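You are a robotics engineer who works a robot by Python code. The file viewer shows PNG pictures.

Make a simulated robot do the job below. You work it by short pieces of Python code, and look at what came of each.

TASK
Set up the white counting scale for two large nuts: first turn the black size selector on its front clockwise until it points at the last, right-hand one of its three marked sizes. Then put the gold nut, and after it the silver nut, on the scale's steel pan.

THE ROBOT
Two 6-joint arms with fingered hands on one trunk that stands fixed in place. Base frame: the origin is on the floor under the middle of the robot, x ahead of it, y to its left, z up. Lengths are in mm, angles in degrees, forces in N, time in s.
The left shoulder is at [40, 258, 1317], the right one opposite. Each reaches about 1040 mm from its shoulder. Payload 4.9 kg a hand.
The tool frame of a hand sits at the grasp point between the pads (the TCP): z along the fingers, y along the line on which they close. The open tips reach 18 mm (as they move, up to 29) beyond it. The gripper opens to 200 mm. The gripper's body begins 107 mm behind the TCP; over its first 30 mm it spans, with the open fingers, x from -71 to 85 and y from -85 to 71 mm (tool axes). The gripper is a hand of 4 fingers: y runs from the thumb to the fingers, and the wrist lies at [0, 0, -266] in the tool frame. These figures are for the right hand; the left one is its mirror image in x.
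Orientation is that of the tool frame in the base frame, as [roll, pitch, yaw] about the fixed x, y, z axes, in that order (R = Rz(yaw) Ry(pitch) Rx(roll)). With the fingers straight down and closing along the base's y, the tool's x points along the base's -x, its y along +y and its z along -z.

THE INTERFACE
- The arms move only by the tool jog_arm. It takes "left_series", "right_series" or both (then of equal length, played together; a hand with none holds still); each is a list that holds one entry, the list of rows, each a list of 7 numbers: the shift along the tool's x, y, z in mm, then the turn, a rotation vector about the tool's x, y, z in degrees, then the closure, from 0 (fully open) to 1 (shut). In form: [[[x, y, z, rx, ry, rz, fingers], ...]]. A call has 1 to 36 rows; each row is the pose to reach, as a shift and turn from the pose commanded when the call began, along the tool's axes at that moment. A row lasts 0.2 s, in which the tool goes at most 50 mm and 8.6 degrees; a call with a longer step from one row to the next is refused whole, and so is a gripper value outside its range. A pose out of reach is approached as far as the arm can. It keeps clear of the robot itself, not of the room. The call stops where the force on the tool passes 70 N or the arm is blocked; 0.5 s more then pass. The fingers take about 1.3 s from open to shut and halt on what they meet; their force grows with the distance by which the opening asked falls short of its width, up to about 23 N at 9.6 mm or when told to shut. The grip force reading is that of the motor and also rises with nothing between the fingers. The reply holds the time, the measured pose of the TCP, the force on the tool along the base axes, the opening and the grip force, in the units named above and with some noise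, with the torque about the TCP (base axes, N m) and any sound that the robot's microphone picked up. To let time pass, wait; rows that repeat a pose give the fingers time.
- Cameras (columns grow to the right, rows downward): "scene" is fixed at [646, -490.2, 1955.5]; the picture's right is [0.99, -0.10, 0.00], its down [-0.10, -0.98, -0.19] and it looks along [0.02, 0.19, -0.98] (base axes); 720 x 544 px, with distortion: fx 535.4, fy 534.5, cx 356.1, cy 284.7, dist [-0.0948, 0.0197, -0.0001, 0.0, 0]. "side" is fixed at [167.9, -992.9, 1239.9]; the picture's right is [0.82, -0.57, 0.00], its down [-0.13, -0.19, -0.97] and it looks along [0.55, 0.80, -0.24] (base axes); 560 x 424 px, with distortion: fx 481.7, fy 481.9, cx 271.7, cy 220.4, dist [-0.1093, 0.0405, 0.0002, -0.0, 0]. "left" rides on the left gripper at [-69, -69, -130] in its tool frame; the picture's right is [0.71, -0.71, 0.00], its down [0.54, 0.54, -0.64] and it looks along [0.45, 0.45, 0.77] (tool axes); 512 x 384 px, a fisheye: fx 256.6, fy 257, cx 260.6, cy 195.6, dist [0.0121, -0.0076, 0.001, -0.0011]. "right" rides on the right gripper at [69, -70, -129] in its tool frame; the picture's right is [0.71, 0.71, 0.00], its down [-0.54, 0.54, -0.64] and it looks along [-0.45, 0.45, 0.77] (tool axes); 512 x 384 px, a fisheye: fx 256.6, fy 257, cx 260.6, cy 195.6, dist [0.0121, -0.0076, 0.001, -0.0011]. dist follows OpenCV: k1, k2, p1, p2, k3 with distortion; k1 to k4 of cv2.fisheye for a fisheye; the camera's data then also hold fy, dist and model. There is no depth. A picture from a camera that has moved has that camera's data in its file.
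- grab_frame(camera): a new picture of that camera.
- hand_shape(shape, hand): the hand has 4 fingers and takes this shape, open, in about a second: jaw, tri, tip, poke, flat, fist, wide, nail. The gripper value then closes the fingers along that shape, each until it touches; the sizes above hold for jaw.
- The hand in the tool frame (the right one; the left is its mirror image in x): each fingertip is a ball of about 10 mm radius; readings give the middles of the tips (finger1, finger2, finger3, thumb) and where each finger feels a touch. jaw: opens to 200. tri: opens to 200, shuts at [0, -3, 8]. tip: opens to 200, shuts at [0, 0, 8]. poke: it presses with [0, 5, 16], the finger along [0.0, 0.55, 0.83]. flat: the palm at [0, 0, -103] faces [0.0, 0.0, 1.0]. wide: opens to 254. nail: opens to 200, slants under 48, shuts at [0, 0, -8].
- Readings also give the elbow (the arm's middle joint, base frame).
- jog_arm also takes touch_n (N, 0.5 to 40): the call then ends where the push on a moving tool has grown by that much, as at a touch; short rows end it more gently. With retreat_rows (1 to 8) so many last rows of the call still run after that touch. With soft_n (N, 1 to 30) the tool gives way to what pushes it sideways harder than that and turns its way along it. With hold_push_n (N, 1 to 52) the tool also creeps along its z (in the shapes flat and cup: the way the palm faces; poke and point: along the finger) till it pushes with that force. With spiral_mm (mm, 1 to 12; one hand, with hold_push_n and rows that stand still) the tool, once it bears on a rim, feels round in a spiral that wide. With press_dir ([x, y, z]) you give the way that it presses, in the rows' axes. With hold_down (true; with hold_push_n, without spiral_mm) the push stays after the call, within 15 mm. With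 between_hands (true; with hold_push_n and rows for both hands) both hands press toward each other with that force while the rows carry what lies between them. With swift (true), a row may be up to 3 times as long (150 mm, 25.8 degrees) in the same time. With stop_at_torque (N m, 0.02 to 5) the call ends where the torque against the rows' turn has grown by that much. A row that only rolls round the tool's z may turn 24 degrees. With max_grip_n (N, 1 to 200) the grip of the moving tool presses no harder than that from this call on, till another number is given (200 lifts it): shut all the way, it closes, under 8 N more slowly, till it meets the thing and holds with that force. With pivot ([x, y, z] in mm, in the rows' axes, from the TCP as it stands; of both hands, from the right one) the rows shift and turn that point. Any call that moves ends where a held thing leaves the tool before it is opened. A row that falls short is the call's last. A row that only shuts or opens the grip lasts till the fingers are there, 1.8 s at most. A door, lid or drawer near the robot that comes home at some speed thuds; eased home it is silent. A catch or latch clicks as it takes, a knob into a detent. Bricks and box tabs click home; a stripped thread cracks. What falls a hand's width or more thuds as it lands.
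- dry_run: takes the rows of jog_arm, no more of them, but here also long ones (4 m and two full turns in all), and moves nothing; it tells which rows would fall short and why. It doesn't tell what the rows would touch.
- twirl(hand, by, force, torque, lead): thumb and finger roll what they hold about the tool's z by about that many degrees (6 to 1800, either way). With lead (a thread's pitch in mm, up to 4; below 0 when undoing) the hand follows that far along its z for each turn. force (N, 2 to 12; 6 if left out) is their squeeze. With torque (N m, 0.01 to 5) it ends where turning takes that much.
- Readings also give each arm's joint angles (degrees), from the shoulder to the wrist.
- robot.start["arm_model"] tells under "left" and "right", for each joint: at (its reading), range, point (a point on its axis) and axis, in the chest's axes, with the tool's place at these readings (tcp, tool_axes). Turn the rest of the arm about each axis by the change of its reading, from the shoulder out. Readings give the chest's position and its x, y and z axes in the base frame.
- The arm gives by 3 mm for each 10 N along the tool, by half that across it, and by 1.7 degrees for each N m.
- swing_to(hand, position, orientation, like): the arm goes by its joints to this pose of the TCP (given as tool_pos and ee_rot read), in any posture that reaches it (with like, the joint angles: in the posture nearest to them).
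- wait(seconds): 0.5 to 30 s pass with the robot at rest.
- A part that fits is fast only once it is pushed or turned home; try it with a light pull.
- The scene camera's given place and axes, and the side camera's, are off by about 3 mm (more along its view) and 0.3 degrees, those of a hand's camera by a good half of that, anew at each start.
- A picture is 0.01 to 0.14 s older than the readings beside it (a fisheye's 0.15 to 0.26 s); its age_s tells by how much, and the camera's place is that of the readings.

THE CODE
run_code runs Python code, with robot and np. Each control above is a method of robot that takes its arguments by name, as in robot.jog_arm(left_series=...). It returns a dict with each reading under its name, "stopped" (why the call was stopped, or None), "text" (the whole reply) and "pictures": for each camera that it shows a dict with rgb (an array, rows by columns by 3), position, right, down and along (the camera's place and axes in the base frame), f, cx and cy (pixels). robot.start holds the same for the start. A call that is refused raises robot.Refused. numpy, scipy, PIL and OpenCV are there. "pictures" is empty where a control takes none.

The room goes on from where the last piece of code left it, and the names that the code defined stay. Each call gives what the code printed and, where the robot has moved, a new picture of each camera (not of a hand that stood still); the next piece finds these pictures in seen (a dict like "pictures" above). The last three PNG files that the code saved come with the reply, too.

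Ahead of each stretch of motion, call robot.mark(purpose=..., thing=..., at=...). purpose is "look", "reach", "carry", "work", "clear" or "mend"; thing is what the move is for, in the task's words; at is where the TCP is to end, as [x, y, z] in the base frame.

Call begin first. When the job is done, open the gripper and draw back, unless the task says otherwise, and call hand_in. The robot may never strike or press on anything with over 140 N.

Request:
begin()

```text
The code runs in /workdir/runs/start0.
time_s: 0.0
left_tool_pos: [736.1, -32.6, 1202.0]
left_ee_rot: [-179.9, 0.1, 154.2]
left_ft_force: [-0.3, -0.2, -0.5]
left_wrist_torque: [0.0, -0.02, 0.05]
left_gripper_width: 199.7
left_gripper_force: 0.1
left_shape: jaw
left_fingertips: [[-109.6, 0.0, 8.3], [0.5, 109.9, 7.7], [110.6, 0.3, 8.2], [0.5, -109.3, 8.5]]
left_joint angles: [90.4, -22.7, 0.0, 21.2, 58.2, -145.4, 145.0]
left_elbow: [382.7, 113.5, 1350.9]
right_tool_pos: [350.8, -401.0, 1267.8]
right_ee_rot: [-180.0, 0.1, 154.1]
right_ft_force: [0.0, 0.0, -0.6]
right_wrist_torque: [0.03, -0.02, -0.01]
right_gripper_width: 199.8
right_gripper_force: 0.1
right_shape: jaw
right_fingertips: [[108.6, 0.6, 7.5], [0.0, 109.2, 8.1], [-108.5, 0.2, 7.8], [0.1, -110.6, 7.8]]
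right_joint angles: [23.0, 118.8, 0.0, 126.6, -91.2, 113.6, 110.1]
right_elbow: [0.6, -585.9, 1496.4]
chest position: [-0.1, -0.9, 1316.5]
chest axes: [[1.0, 0.0, 0.0], [0.0, 1.0, 0.0], [0.0, 0.0, 1.0]]
at 0 s; pictures: scene, right, left, side
```

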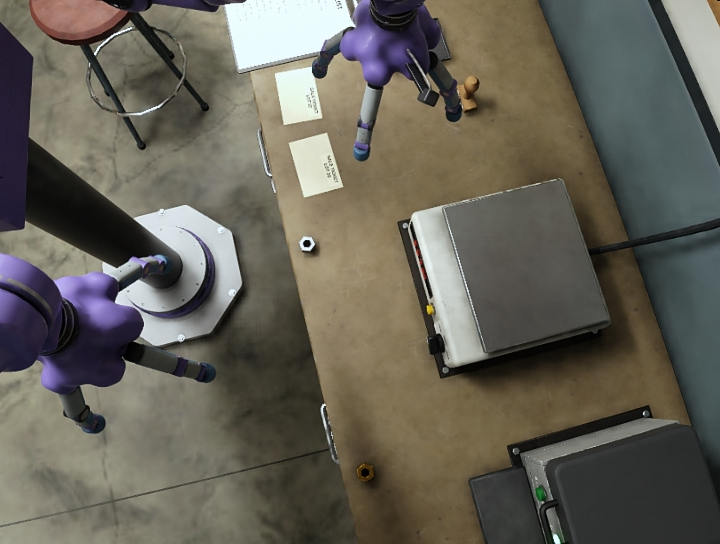

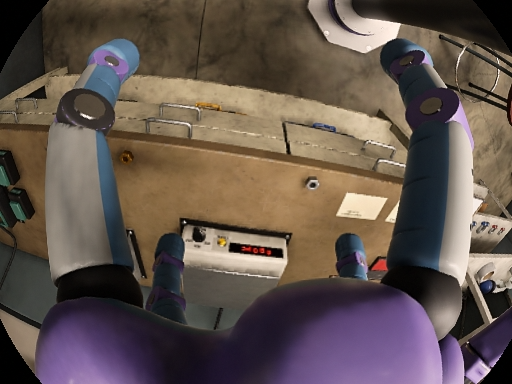

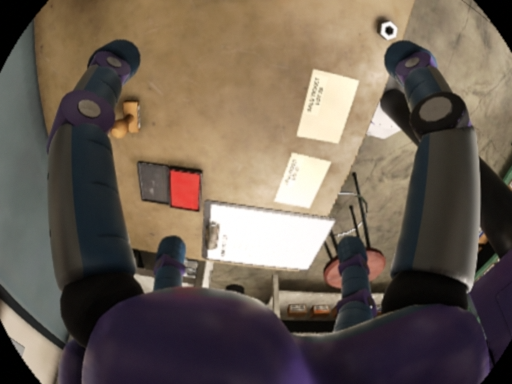

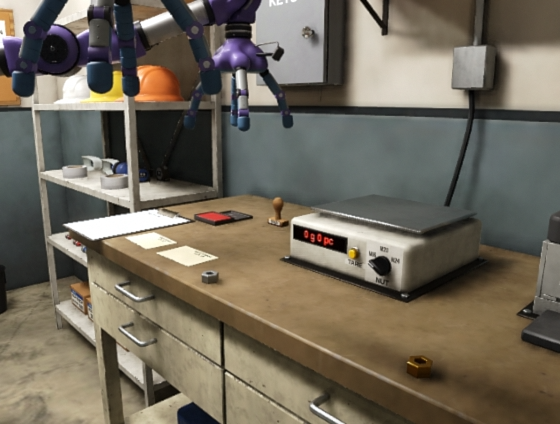

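```python
import cv2, json
from PIL import Image
print(robot.start.keys())
P=robot.start['pictures']
for k,v in P.items():
    print(k,{a:(b if a!='rgb' else b.shape) for a,b in v.items()})
print(robot.start['arm_model'])
def crop(img,x0,y0,x1,y1,s,name):
    c=img[y0:y1,x0:x1]
    c=cv2.resize(c,None,fx=s,fy=s,interpolation=cv2.INTER_CUBIC)
    Image.fromarray(c).save(name)
crop(P['side']['rgb'],270,180,500,320,5,'a.png')
crop(P['scene']['rgb'],380,160,630,400,4,'b.png')
crop(P['right']['rgb'],160,200,310,300,7,'c.png')
```

```text
dict_keys(['stopped', 'text', 'time_s', 'left_tool_pos', 'left_ee_rot', 'left_ft_force', 'left_wrist_torque', 'left_gripper_width', 'left_gripper_force', 'left_shape', 'left_fingertips', 'left_joint angles', 'left_elbow', 'right_tool_pos', 'right_ee_rot', 'right_ft_force', 'right_wrist_torque', 'right_gripper_width', 'right_gripper_force', 'right_shape', 'right_fingertips', 'right_joint angles', 'right_elbow', 'chest position', 'chest axes', 'pictures', 'arm_model'])
scene {'position': array([ 646. , -490.2, 1955.5]), 'right': array([ 0.9946, -0.104 ,  0.    ]), 'down': array([-0.102 , -0.9756, -0.1943]), 'along': array([ 0.0202,  0.1933, -0.9809]), 'f': 535.4, 'cx': 356.1, 'cy': 284.7, 'fy': 534.5, 'dist': array([-0.0948,  0.0197, -0.0001,  0.    ,  0.    ]), 'model': 'radial', 'age_s': 0.043, 'rgb': (544, 720, 3)}
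right {'position': array([ 259.1, -432.1, 1397.4]), 'right': array([-3.27e-01,  9.45e-01,  5.00e-04]), 'down': array([0.7241, 0.2502, 0.6427]), 'along': array([ 0.6073,  0.2106, -0.7661]), 'f': 256.6, 'cx': 260.6, 'cy': 195.6, 'fy': 257.0, 'dist': array([ 0.0121, -0.0076,  0.001 , -0.0011]), 'model': 'fisheye', 'age_s': 0.22, 'rgb': (384, 512, 3)}
left {'position': array([ 767.3, -127.7, 1331.6]), 'right': array([-9.451e-01, -3.266e-01,  5.000e-04]), 'down': array([-0.2499,  0.7238,  0.6431]), 'along': array([-0.2104,  0.6077, -0.7658]), 'f': 256.6, 'cx': 260.6, 'cy': 195.6, 'fy': 257.0, 'dist': array([ 0.0121, -0.0076,  0.001 , -0.0011]), 'model': 'fisheye', 'age_s': 0.216, 'rgb': (384, 512, 3)}
side {'position': array([ 167.9, -992.9, 1239.9]), 'right': array([ 0.8237, -0.567 ,  0.    ]), 'down': array([-0.1336, -0.1941, -0.9718]), 'along': array([ 0.551 ,  0.8005, -0.2356]), 'f': 481.7, 'cx': 271.7, 'cy': 220.4, 'fy': 481.9, 'dist': array([-0.1093,  0.0405,  0.0002, -0.    ,  0.    ]), 'model': 'radial', 'age_s': 0.021, 'rgb': (424, 560, 3)}
{'left': {'at': [90.41, -22.69, 0.0, 21.15, 58.22, -145.36, 144.96], 'range': [[-66.0, 170.0], [-23.0, 147.0], [0.0, 0.0], [2.0, 144.0], [-164.0, 164.0], [-164.0, 164.0], [-172.0, 172.0]], 'point': [[40.0, 181.6, 0.0], [40.0, 258.1, 0.0], [143.3, 214.9, 0.7], [384.0, 114.2, 35.2], [504.4, 63.8, 51.4], [736.5, -33.5, 150.7], [736.5, -33.5, 95.7]], 'axis': [[0.0, -1.0, 0.0], [-0.0071, 0.0, 1.0], [0.0, 0.0, 0.0], [-0.3857, -0.9226, -0.0027], [-0.8579, 0.3598, -0.3669], [-0.8549, -0.1383, 0.5], [-0.0001, 0.0, 1.0]], 'slides': [False, False, False, False, False, False, False], 'tcp': [736.5, -33.5, -115.0], 'tool_axes': [[-0.9, 0.4359, -0.0001], [0.4359, 0.9, 0.0001], [0.0001, 0.0, -1.0]]}, 'right': {'at': [23.05, 118.8, 0.0, 126.63, -91.22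, 113.57, 110.06], 'range': [[-66.0, 170.0], [-23.0, 147.0], [0.0, 0.0], [2.0, 144.0], [-164.0, 164.0], [-164.0, 164.0], [-172.0, 172.0]], 'point': [[40.0, -181.7, 0.0], [40.0, -258.1, 0.0], [18.9, -356.2, 49.6], [-0.2, -585.1, 178.2], [121.2, -541.6, 203.8], [351.4, -400.1, 217.3], [351.4, -400.1, 162.3]], 'axis': [[0.0, -1.0, 0.0], [-0.9202, 0.0, -0.3915], [0.0, 0.0, 0.0], [-0.3431, 0.4817, 0.8064], [0.8509, 0.5229, 0.0497], [0.0876, 0.8615, -0.5001], [0.0, 0.0, -1.0]], 'slides': [False, False, False, False, False, False, False], 'tcp': [351.3, -400.1, -48.4], 'tool_axes': [[-0.8998, 0.4362, 0.0], [0.4362, 0.8998, 0.0], [0.0, 0.0, -1.0]]}}
at 0 s; pictures: a.png, b.png, c.png
```

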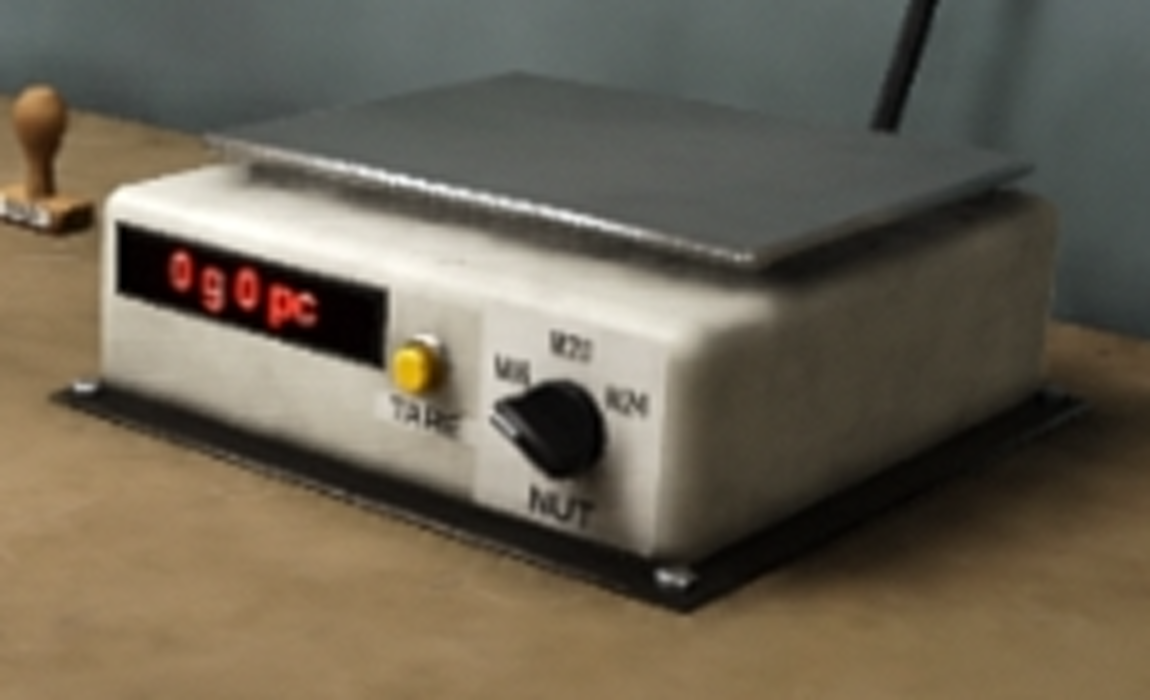

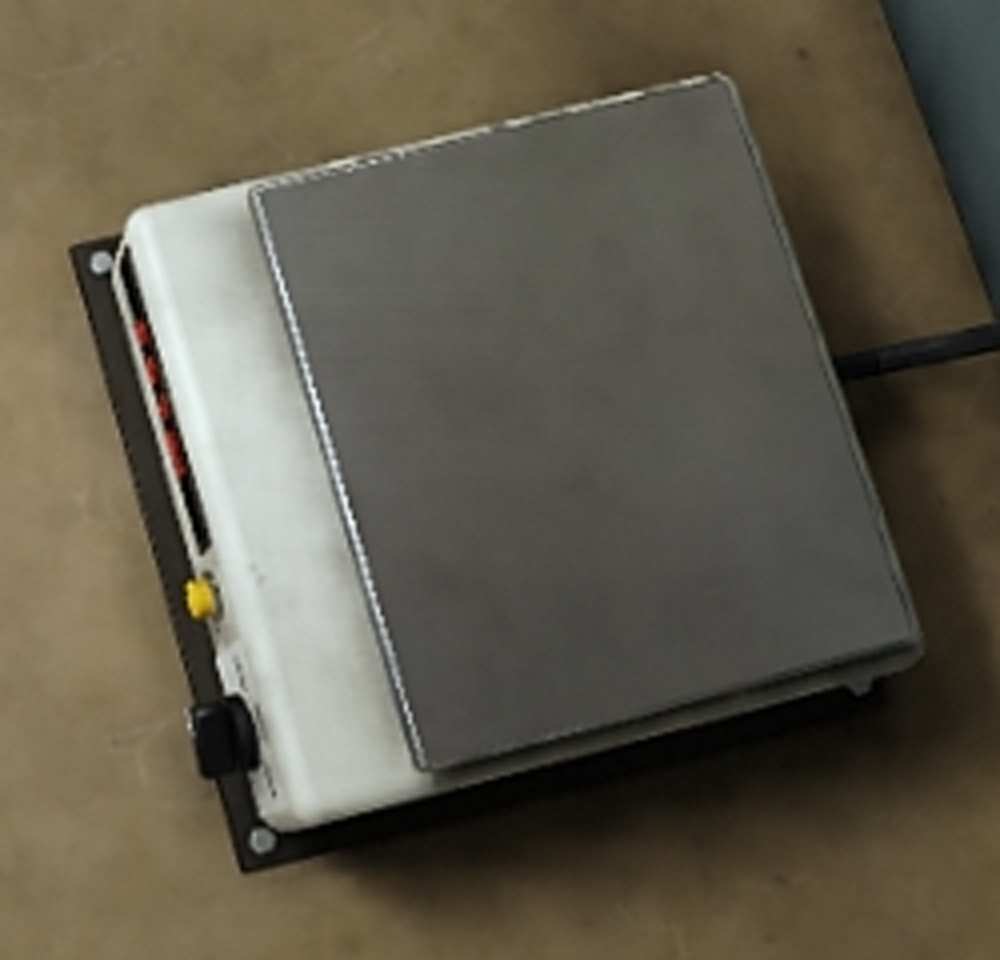

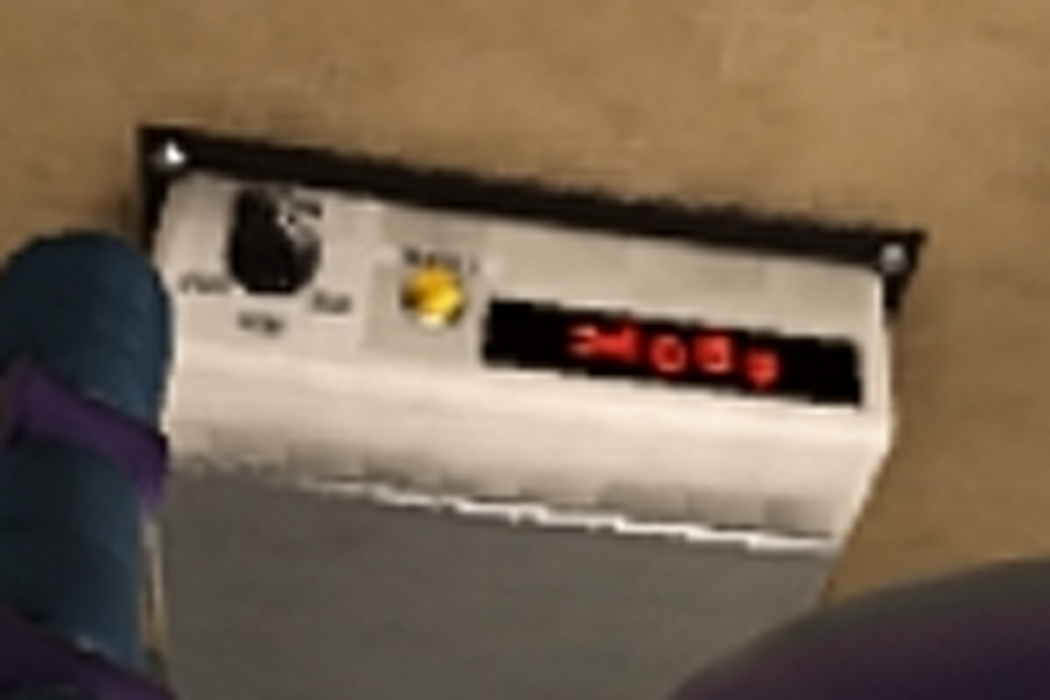

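```python
from scipy.spatial.transform import Rotation as Rot
from scipy.optimize import least_squares
def Kof(c): return np.array([[c['f'],0,c['cx']],[0,c['fy'],c['cy']],[0,0,1.]])
def Rof(c):
    M=np.array([c['right'],c['down'],c['along']],float)
    U,_,Vt=np.linalg.svd(M); return U@Vt
def ray(c,uv):
    p=np.array(uv,float).reshape(1,1,2)
    if c['model']=='fisheye':
        n=cv2.fisheye.undistortPoints(p,Kof(c),np.array(c['dist'],float).reshape(4,1))[0,0]
    else:
        n=cv2.undistortPointsIter(p,Kof(c),np.array(c['dist'],float),None,None,(3,100,1e-10))[0,0]
    d=Rof(c).T@np.array([n[0],n[1],1.]); return d/np.linalg.norm(d)
def proj(c,X):
    X=np.atleast_2d(np.array(X,float)); q=(X-c['position'])@Rof(c).T
    if c['model']=='fisheye':
        r=np.hypot(q[:,0],q[:,1]); th=np.arctan2(r,q[:,2]); k=c['dist']
        td=th*(1+k[0]*th**2+k[1]*th**4+k[2]*th**6+k[3]*th**8)
        s=td/np.maximum(r,1e-9)
        return np.c_[c['f']*q[:,0]*s+c['cx'],c['fy']*q[:,1]*s+c['cy']]
    return cv2.projectPoints(q,np.zeros(3),np.zeros(3),Kof(c),np.array(c['dist'],float))[0][:,0]
def tri(obs):
    A=np.zeros((3,3));b=np.zeros(3)
    for c,uv in obs:
        d=ray(c,uv);M=np.eye(3)-np.outer(d,d);A+=M;b+=M@c['position']
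    X=np.linalg.solve(A,b)
    return X,[np.round(proj(c,X)[0]-np.array(uv),1) for c,uv in obs]
def onz(c,uv,z):
    d=ray(c,uv);return c['position']+d*(z-c['position'][2])/d[2]
def avg(cam,n=8):
    fs=[robot.grab_frame(camera=cam)['pictures'][cam] for _ in range(n)]
    c=dict(fs[-1]); c['rgb']=np.clip(np.mean([f['rgb'].astype(float) for f in fs],0)+.5,0,255).astype(np.uint8)
    c['position']=np.mean([f['position'] for f in fs],0)
    for k in ('right','down','along'): c[k]=np.mean([f[k] for f in fs],0)
    return c
A={k:avg(k) for k in ('scene','side','right','left')}
def zoom(c,cx,cy,h,s,gam=1.0,pts=None):
    img=c['rgb'];x0=int(cx-h);y0=int(cy-h)
    M=np.array([[s,0,-x0*s],[0,s,-y0*s]],float)
    o=cv2.warpAffine(img,M,(2*h*s,2*h*s),flags=cv2.INTER_CUBIC)
    o=(255*(o/255.)**gam).astype(np.uint8)
    st=5 if h<=25 else 10 if h<=60 else 20
    for x in range(x0,x0+2*h):
        if x%st==0:
            cv2.line(o,((x-x0)*s,0),((x-x0)*s,8),(0,255,0),1);cv2.putText(o,str(x),((x-x0)*s-12,20),0,.35,(0,255,0),1)
    for y in range(y0,y0+2*h):
        if y%st==0:
            cv2.line(o,(0,(y-y0)*s),(8,(y-y0)*s),(0,255,0),1);cv2.putText(o,str(y),(10,(y-y0)*s+4),0,.35,(0,255,0),1)
    if pts is not None:
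        for u,v in proj(c,pts):
            cv2.circle(o,(int(round((u-x0)*s)),int(round((v-y0)*s))),1,(255,0,255),-1)
    return o
def save(name,*ims): Image.fromarray(np.hstack(ims)).save(name)
save('a.png',zoom(A['side'],382,265,24,12,.55),zoom(A['scene'],436,344,24,12,.55),zoom(A['right'],199,236,24,12,.55))
save('b.png',zoom(A['side'],419,366,20,12,.7),zoom(A['scene'],366,472,20,12,.7),zoom(A['right'],127,157,20,12,.7))
save('c.png',zoom(A['side'],210,277,20,10,.7),zoom(A['scene'],307,244,20,10,.7),zoom(A['right'],312,184,20,10,.7),zoom(A['left'],387,30,20,10,.7))
```

```text
at 0 s; pictures: a.png, b.png, c.png
```

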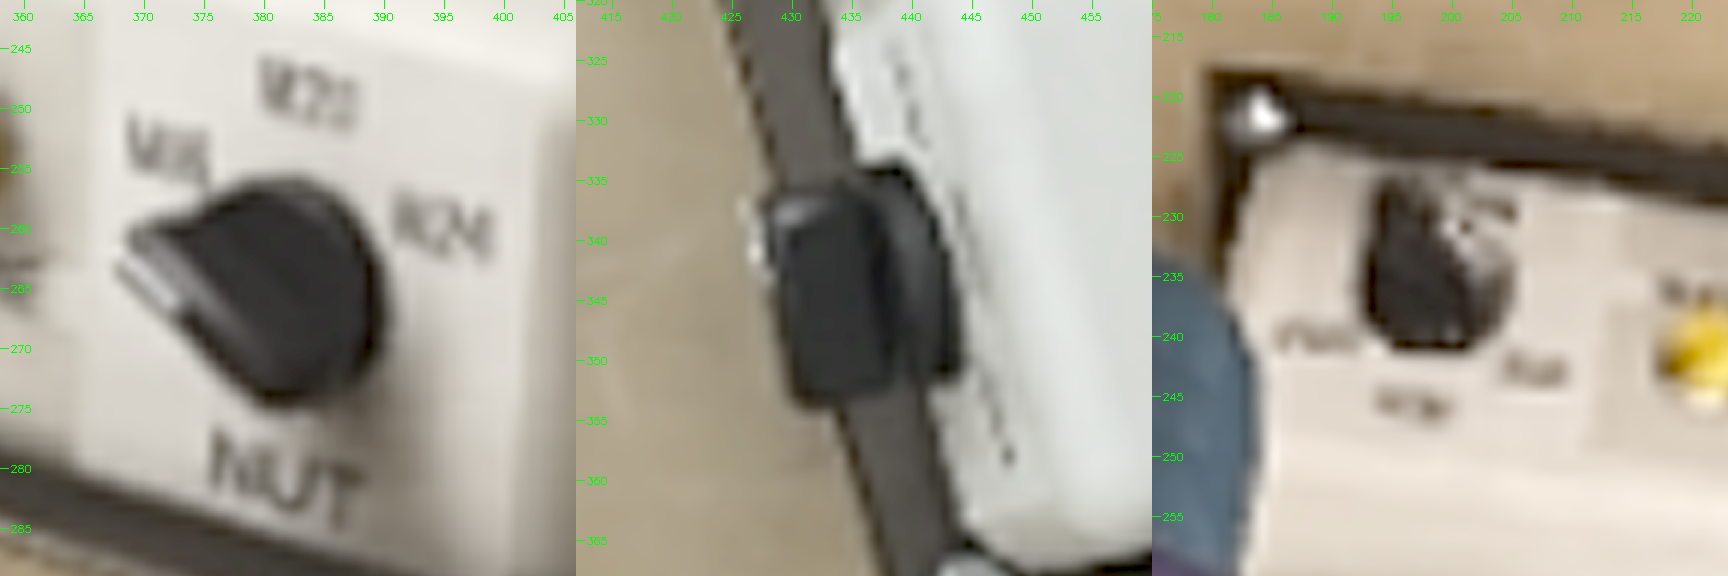

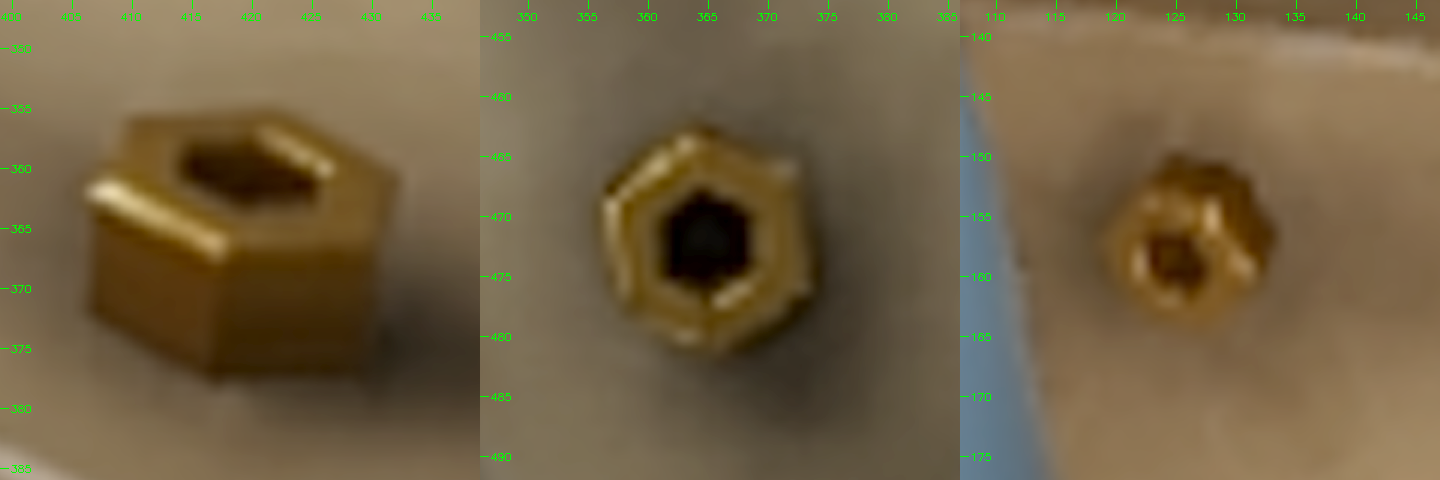

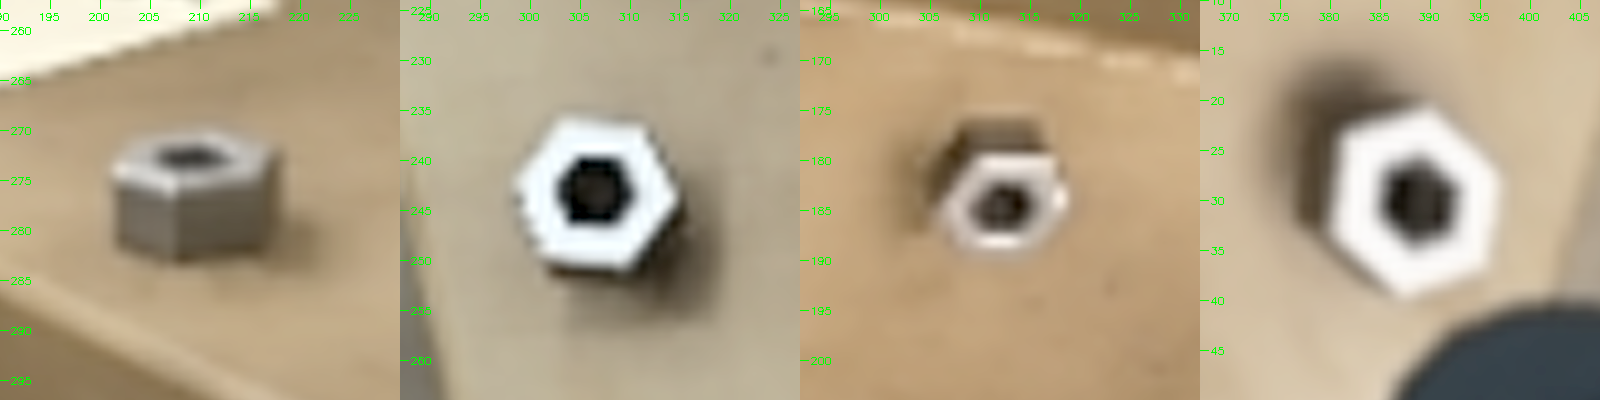

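```python
np.set_printoptions(precision=1,suppress=True,linewidth=160)
S,D,Rr,L=A['scene'],A['side'],A['right'],A['left']
print('gold top',tri([(D,(419.7,360.6)),(S,(364.9,471.9)),(Rr,(125.1,158.6))]))
print('silver top',tri([(D,(209.3,272.7)),(S,(306.6,243.1)),(Rr,(312.3,184.4)),(L,(388.8,30))]))
save('a.png',zoom(D,290,255,24,12,.6),zoom(S,408,224,24,12,.6),zoom(Rr,284,240,24,12,.6))
save('b.png',zoom(D,405,290,24,12,.6),zoom(S,446,368,24,12,.6),zoom(Rr,190,226,24,12,.6))
save('c.png',zoom(D,390,230,100,5,.7),zoom(S,525,280,100,5,.7))
```

```text
gold top (array([ 643.8, -644. ,  913.9]), [array([0.4, 1.7]), array([-1.5,  0.6]), array([0.4, 1.6])])
silver top (array([ 572.5, -191.7,  916.4]), [array([0.6, 1.2]), array([-2.3,  1. ]), array([-0.,  2.]), array([-0.7,  0.6])])
at 0 s; pictures: a.png, b.png, c.png
```

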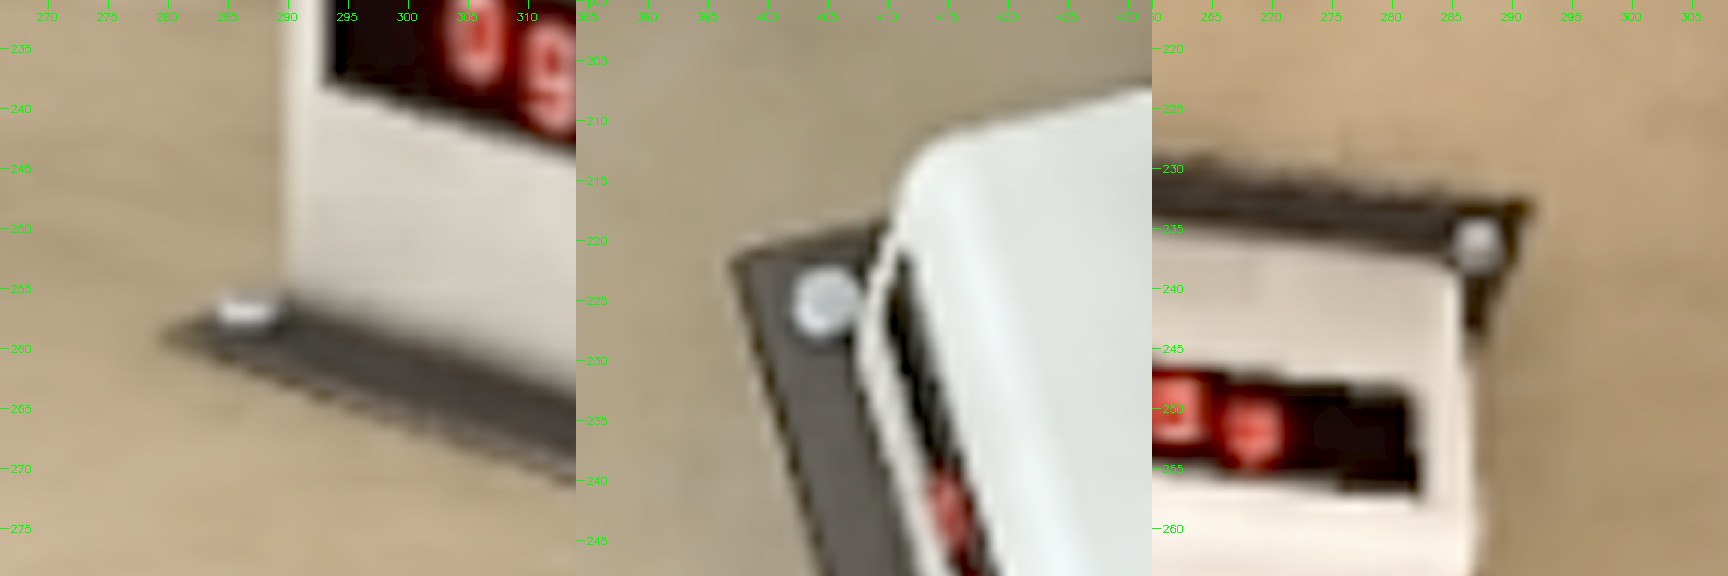

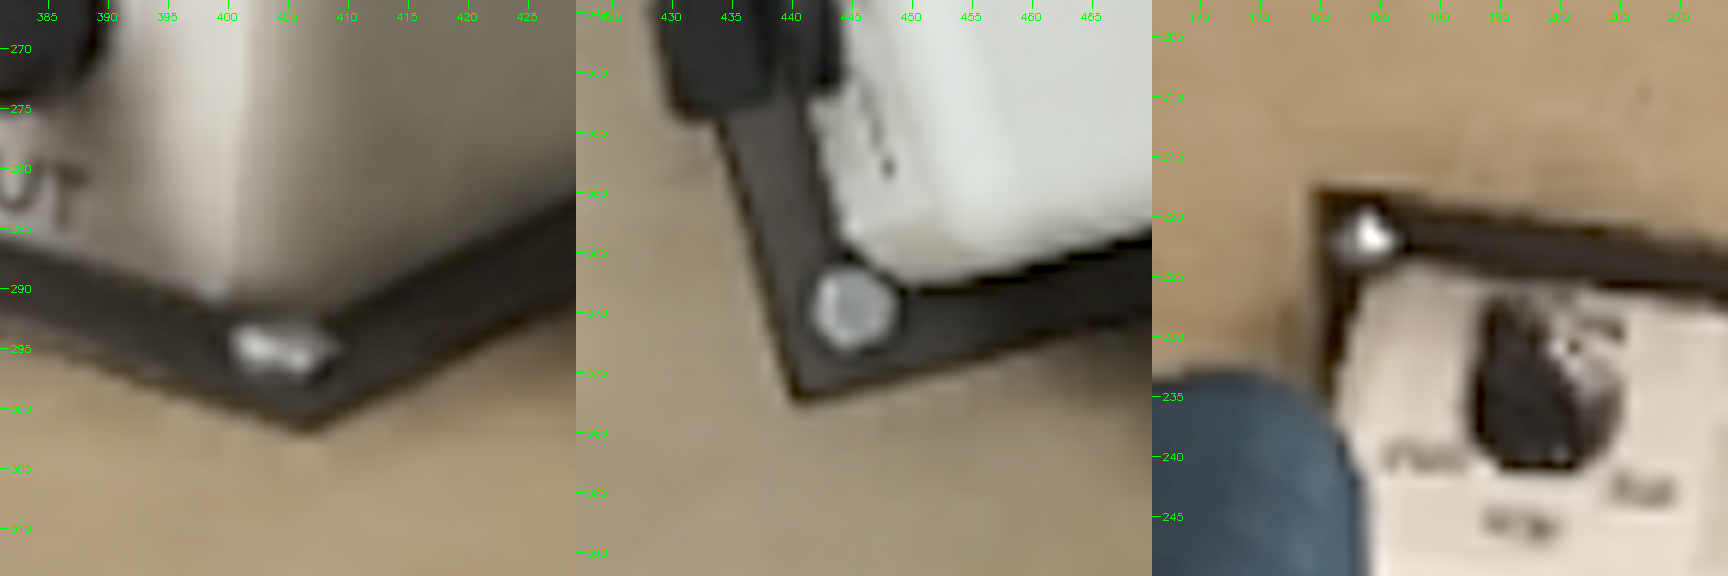

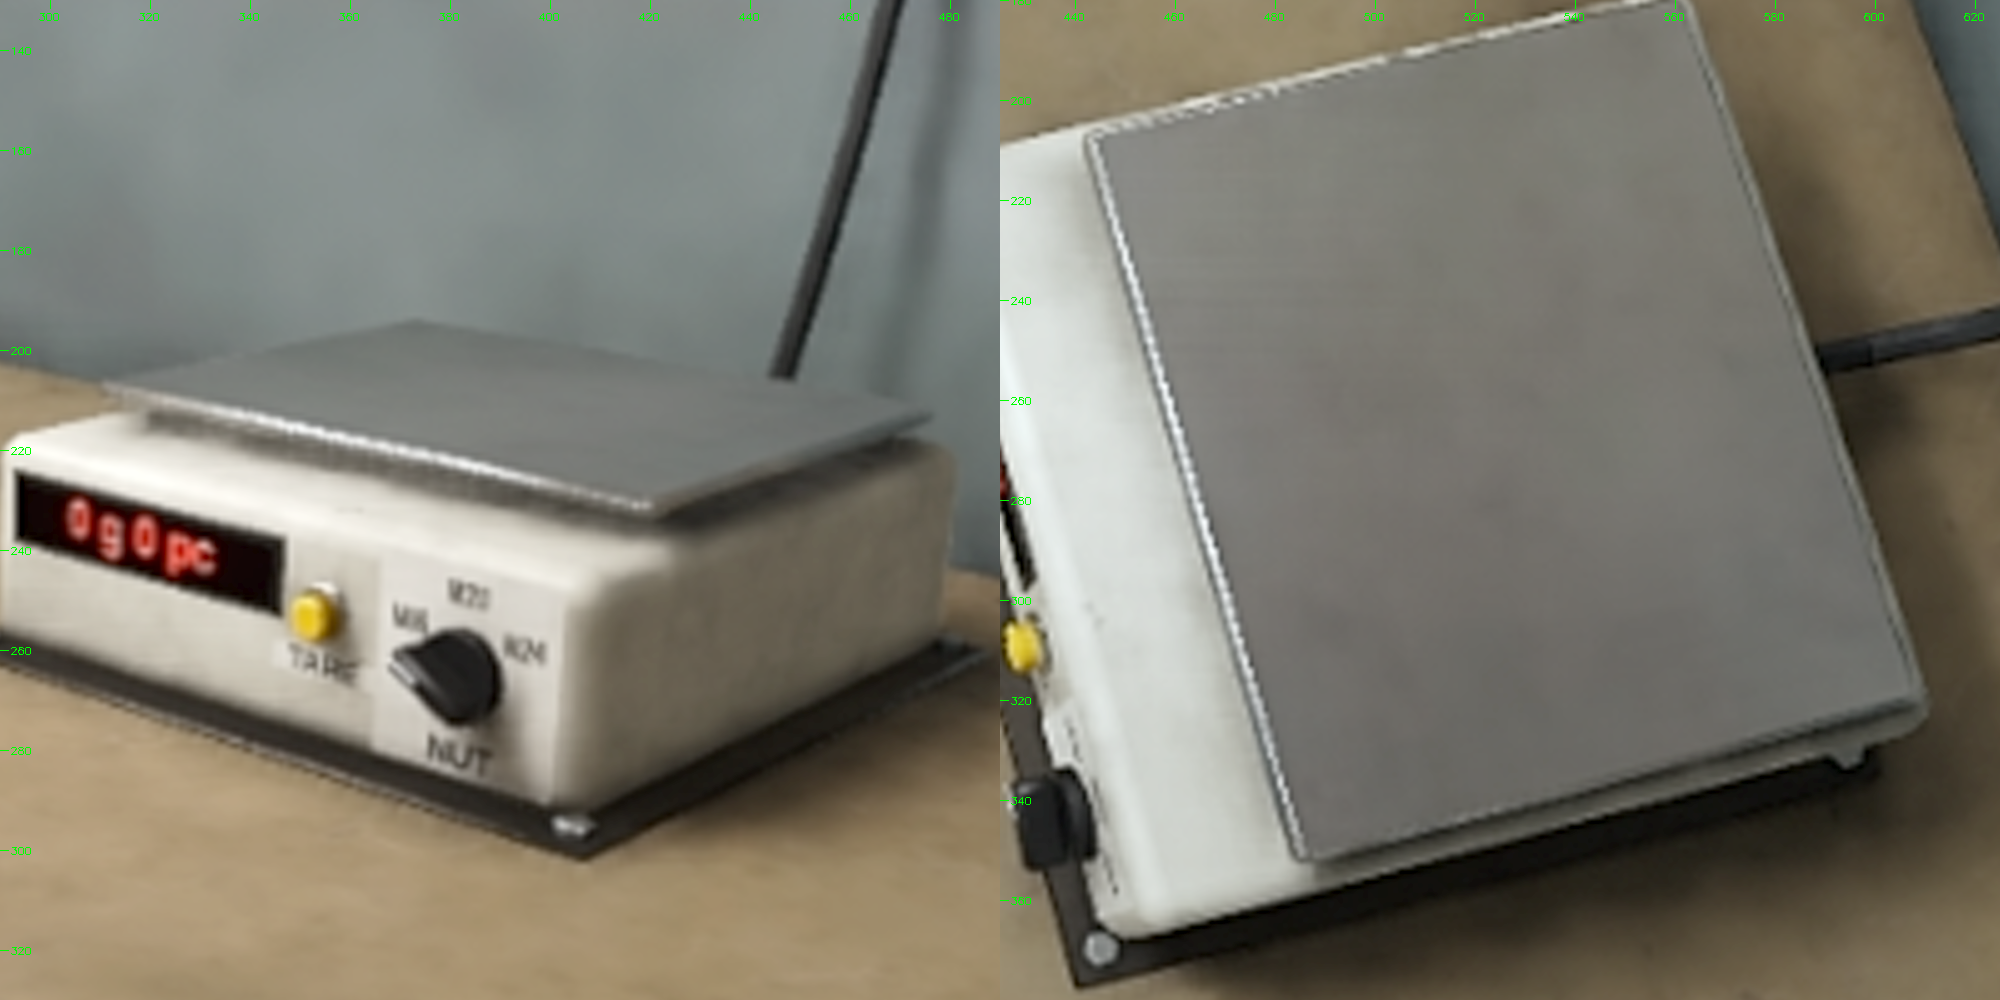

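```python
OBS={
'gold':{'side':(419.7,360.6),'scene':(364.9,471.9),'right':(125.1,158.6)},
'silver':{'side':(209.3,272.7),'scene':(306.6,243.1),'right':(312.3,184.4),'left':(388.8,30)},
'boltL':{'side':(286.5,256.9),'scene':(404.9,225.1),'right':(287.2,236.2)},
'boltR':{'side':(404.6,294.8),'scene':(445.1,369.7),'right':(183.8,222.0)},
'plateL':{'side':(279,258.6),'scene':(396.6,221.5),'right':(292,232.8)},
'plateR':{'side':(406.8,301.7),'scene':(440.2,377.7),'right':(179.3,217.6)},
'panFL':{'side':(310.4,206.8),'scene':(442,206.5)},
'panFR':{'side':(420.4,231.2),'scene':(485,352.2)},
'panBR':{'side':(476.6,212.6),'scene':(610,320)},
'panBL':{'side':(373.4,193.6),'scene':(562,180.5)},
'M20':{'side':(383.7,248.9),'right':(196.8,245.7),'scene':(444.8,343)},
'M16':{'side':(372.1,253.6),'right':(206.8,242.8),'scene':(439.8,328)},
'M24':{'side':(395,260.0),'right':(188.8,240.1),'scene':(447,354.5)},
'tare':{'side':(351.8,253.4),'scene':(428.3,309.5),'right':(221.3,241.3)},
}
def adj(c,p):
    c=dict(c);R=Rot.from_rotvec(np.radians(p[3:])).as_matrix()
    c['position']=c['position']+p[:3]
    for k in ('right','down','along'): c[k]=R@c[k]
    return c
def bundle(cams,OBS,sig):
    cn=list(cams);pn=list(OBS)
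    X0=np.array([tri([(cams[k],uv) for k,uv in OBS[n].items()])[0] for n in pn])
    def f(x):
        cs={k:adj(cams[k],x[6*i:6*i+6]) for i,k in enumerate(cn)}
        X=x[6*len(cn):].reshape(-1,3);r=[]
        for j,n in enumerate(pn):
            for k,uv in OBS[n].items(): r+=list((proj(cs[k],X[j])[0]-uv)/0.5)
        for i,k in enumerate(cn):
            r+=list(x[6*i:6*i+3]/sig[k][0])+list(x[6*i+3:6*i+6]/sig[k][1])
        return np.array(r)
    s=least_squares(f,np.r_[np.zeros(6*len(cn)),X0.ravel()],loss='soft_l1')
    x=s.x
    cs={k:adj(cams[k],x[6*i:6*i+6]) for i,k in enumerate(cn)}
    dl={k:x[6*i:6*i+6] for i,k in enumerate(cn)}
    X=dict(zip(pn,x[6*len(cn):].reshape(-1,3)))
    for k in cn: print(k,np.round(dl[k],2).tolist())
    for n in pn: print(n,X[n],[np.round(proj(cs[k],X[n])[0]-uv,1).tolist() for k,uv in OBS[n].items()])
    return cs,X,dl
C,X,DL=bundle(A,OBS,{'scene':(3,.3),'side':(3,.3),'right':(2,.25),'left':(2,.25)})
for a,b in (('boltL','boltR'),('plateL','plateR'),('panFL','panFR'),('panBL','panBR'),('panBR','panFR'),('panBL','panFL')):
    d=X[a]-X[b];print(a,b,np.linalg.norm(d).round(1),np.degrees(np.arctan2(d[1],d[0])).round(2))
```

```text
scene [-0.4, 0.01, -0.83, -0.11, 0.22, 0.19]
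side [-1.4, -0.88, -0.75, -0.1, -0.05, -0.04]
right [1.13, 0.11, 0.64, 0.06, -0.17, -0.04]
left [-0.24, 0.26, 0.07, 0.03, 0.03, -0.02]
gold [ 642.6 -645.1  915.1] [[-0.1, 0.1], [-0.0, 0.0], [-0.0, 0.2]]
silver [ 571.4 -192.8  916.8] [[0.2, 0.2], [-0.3, 0.0], [0.0, 0.3], [0.0, 0.0]]
boltL [ 773.8 -172.2  907. ] [[0.1, 0.1], [-0.1, -0.1], [-0.1, 0.0]]
boltR [ 817.3 -471.   907.2] [[-0.1, 0.1], [-0.1, -0.0], [-0.1, 0.3]]
plateL [ 759.  -162.5  903.4] [[-0.3, -0.0], [0.3, 0.2], [0.1, 0.0]]
plateR [ 806.9 -485.6  902.1] [[0.0, -0.1], [0.1, 0.1], [0.3, -0.2]]
panFL [ 834.1 -176.5 1014.6] [[-0.5, -0.0], [0.3, 0.2]]
panFR [ 874.4 -450.3 1012.4] [[-0.1, 0.0], [0.1, 0.1]]
panBR [1110.5 -417.4 1011.7] [[0.2, -0.0], [-0.1, -0.1]]
panBL [1067.7 -146.6 1016. ] [[0.1, 0.0], [-0.1, -0.1]]
M20 [ 810.5 -421.7  982.3] [[0.4, 0.0], [-0.6, -0.1], [-0.3, -1.5]]
M16 [ 807.8 -395.1  967. ] [[-0.1, 0.0], [0.1, 0.1], [0.1, 0.1]]
M24 [ 814.9 -444.9  966.6] [[-0.1, -0.0], [-0.2, -0.1], [0.1, -0.0]]
tare [ 791.8 -357.9  961.1] [[0.0, -0.3], [0.2, 0.2], [0.5, -0.5]]
boltL boltR 302.0 98.27
plateL plateR 326.6 98.42
panFL panFR 276.7 98.38
panBL panBR 274.1 98.97
panBR panFR 238.4 7.93
panBL panFL 235.6 7.29
at 0 s; pictures: none, as the robot has not moved
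```

```python
yaw=np.radians(8.3)
n=np.array([np.cos(yaw),np.sin(yaw),0]);u=np.array([np.sin(yaw),-np.cos(yaw),0]);w=np.array([0,0,1.])
K0=np.array([811.2,-420.2,952.])
def kp(a,b,h,K=None): return (K0 if K is None else K)+a*u+b*w-h*n
def loc(P): d=np.array(P)-K0; return np.array([d@u,d@w,-d@n])
def onface(c,uv,h):
    d=ray(c,uv);t=((K0-h*n-c['position'])@n)/(d@n);return loc(c['position']+t*d)
def knob(ang,R=18,hb=8,Lb=18,Wb=5,H=26,K=None):
    pts=[]
    for t in np.arange(0,360,10):
        for h in (0,hb): pts.append(kp(R*np.sin(np.radians(t)),R*np.cos(np.radians(t)),h,K))
    a=np.radians(ang);e=np.array([np.sin(a),np.cos(a)]);f=np.array([np.cos(a),-np.sin(a)])
    for s in np.linspace(-1,1,15):
        for sg in (-1,1):
            q=e*s*Lb+f*sg*Wb;pts.append(kp(q[0],q[1],H,K))
            q=e*sg*Lb+f*s*Wb;pts.append(kp(q[0],q[1],H,K))
            for sg2 in (-1,1):
                q=e*sg*Lb+f*sg2*Wb;pts.append(kp(q[0],q[1],hb+(H-hb)*(s+1)/2,K))
    return np.array(pts)
pts=knob(-60)
save('a.png',zoom(C['side'],382,265,18,16,.45,pts),zoom(C['scene'],436,344,18,16,.45,pts),zoom(C['right'],199,236,18,16,.45,pts))
save('b.png',zoom(C['side'],382,265,18,16,.45),zoom(C['scene'],436,344,18,16,.45),zoom(C['right'],199,236,18,16,.45))
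for k in ('M16','M20','M24','tare','boltR','plateR','panFR'): print(k,loc(X[k]))
```

```text
M16 [-25.3  15.   -0.2]
M20 [ 1.4 30.3  0.9]
M24 [25.  14.6 -0.1]
tare [-64.5   9.1  10.2]
boltR [ 51.1 -44.8   1.3]
plateR [ 64.1 -49.9  13.7]
panFR [ 38.9  60.4 -58.2]
at 0 s; pictures: a.png, b.png
```

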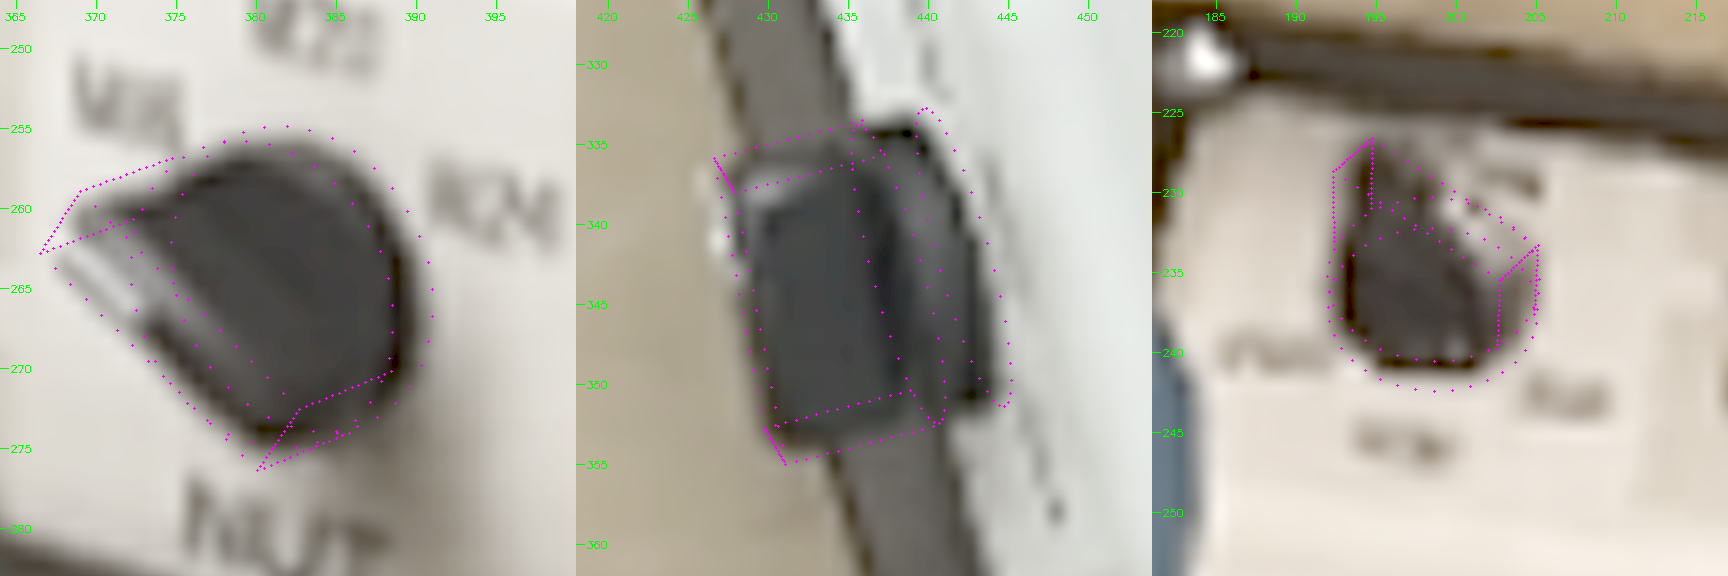

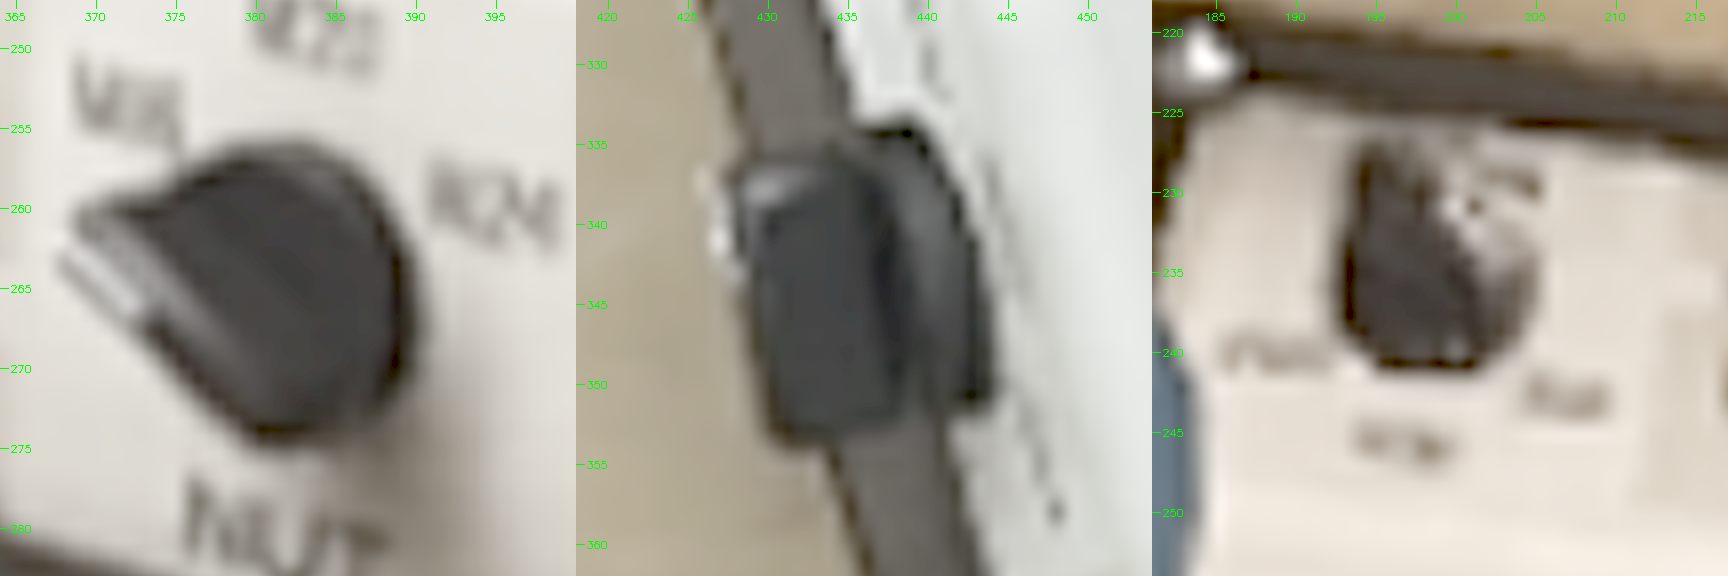

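```python
st=robot.start
def RofE(e): return Rot.from_euler('xyz',e,degrees=True).as_matrix()
def pose(r,h='right'): return np.array(r[h+'_tool_pos'],float),RofE(r[h+'_ee_rot'])
def toolpts(r,h,P):
    p,R=pose(r,h);return p+np.array(P,float)@R.T
grid=[[0,0,z] for z in range(-320,21,20)]
for z in (8,-103,-165):
    grid+=[[x,0,z] for x in range(-120,121,20)]+[[0,x,z] for x in range(-120,121,20)]
save('a.png',zoom(C['side'],240,70,70,7,.6),zoom(C['side'],115,50,122,4,.6,None)[:980] if False else np.zeros((980,1,3),np.uint8))
save('b.png',zoom(C['scene'],390,80,100,5,.7),zoom(C['scene'],120,345,100,5,.7))
Image.fromarray(cv2.resize((255*(A['right']['rgb']/255.)**.7).astype(np.uint8),None,fx=2.5,fy=2.5,interpolation=cv2.INTER_CUBIC)).save('c.png')
```

```text
at 0 s; pictures: a.png, b.png, c.png
```

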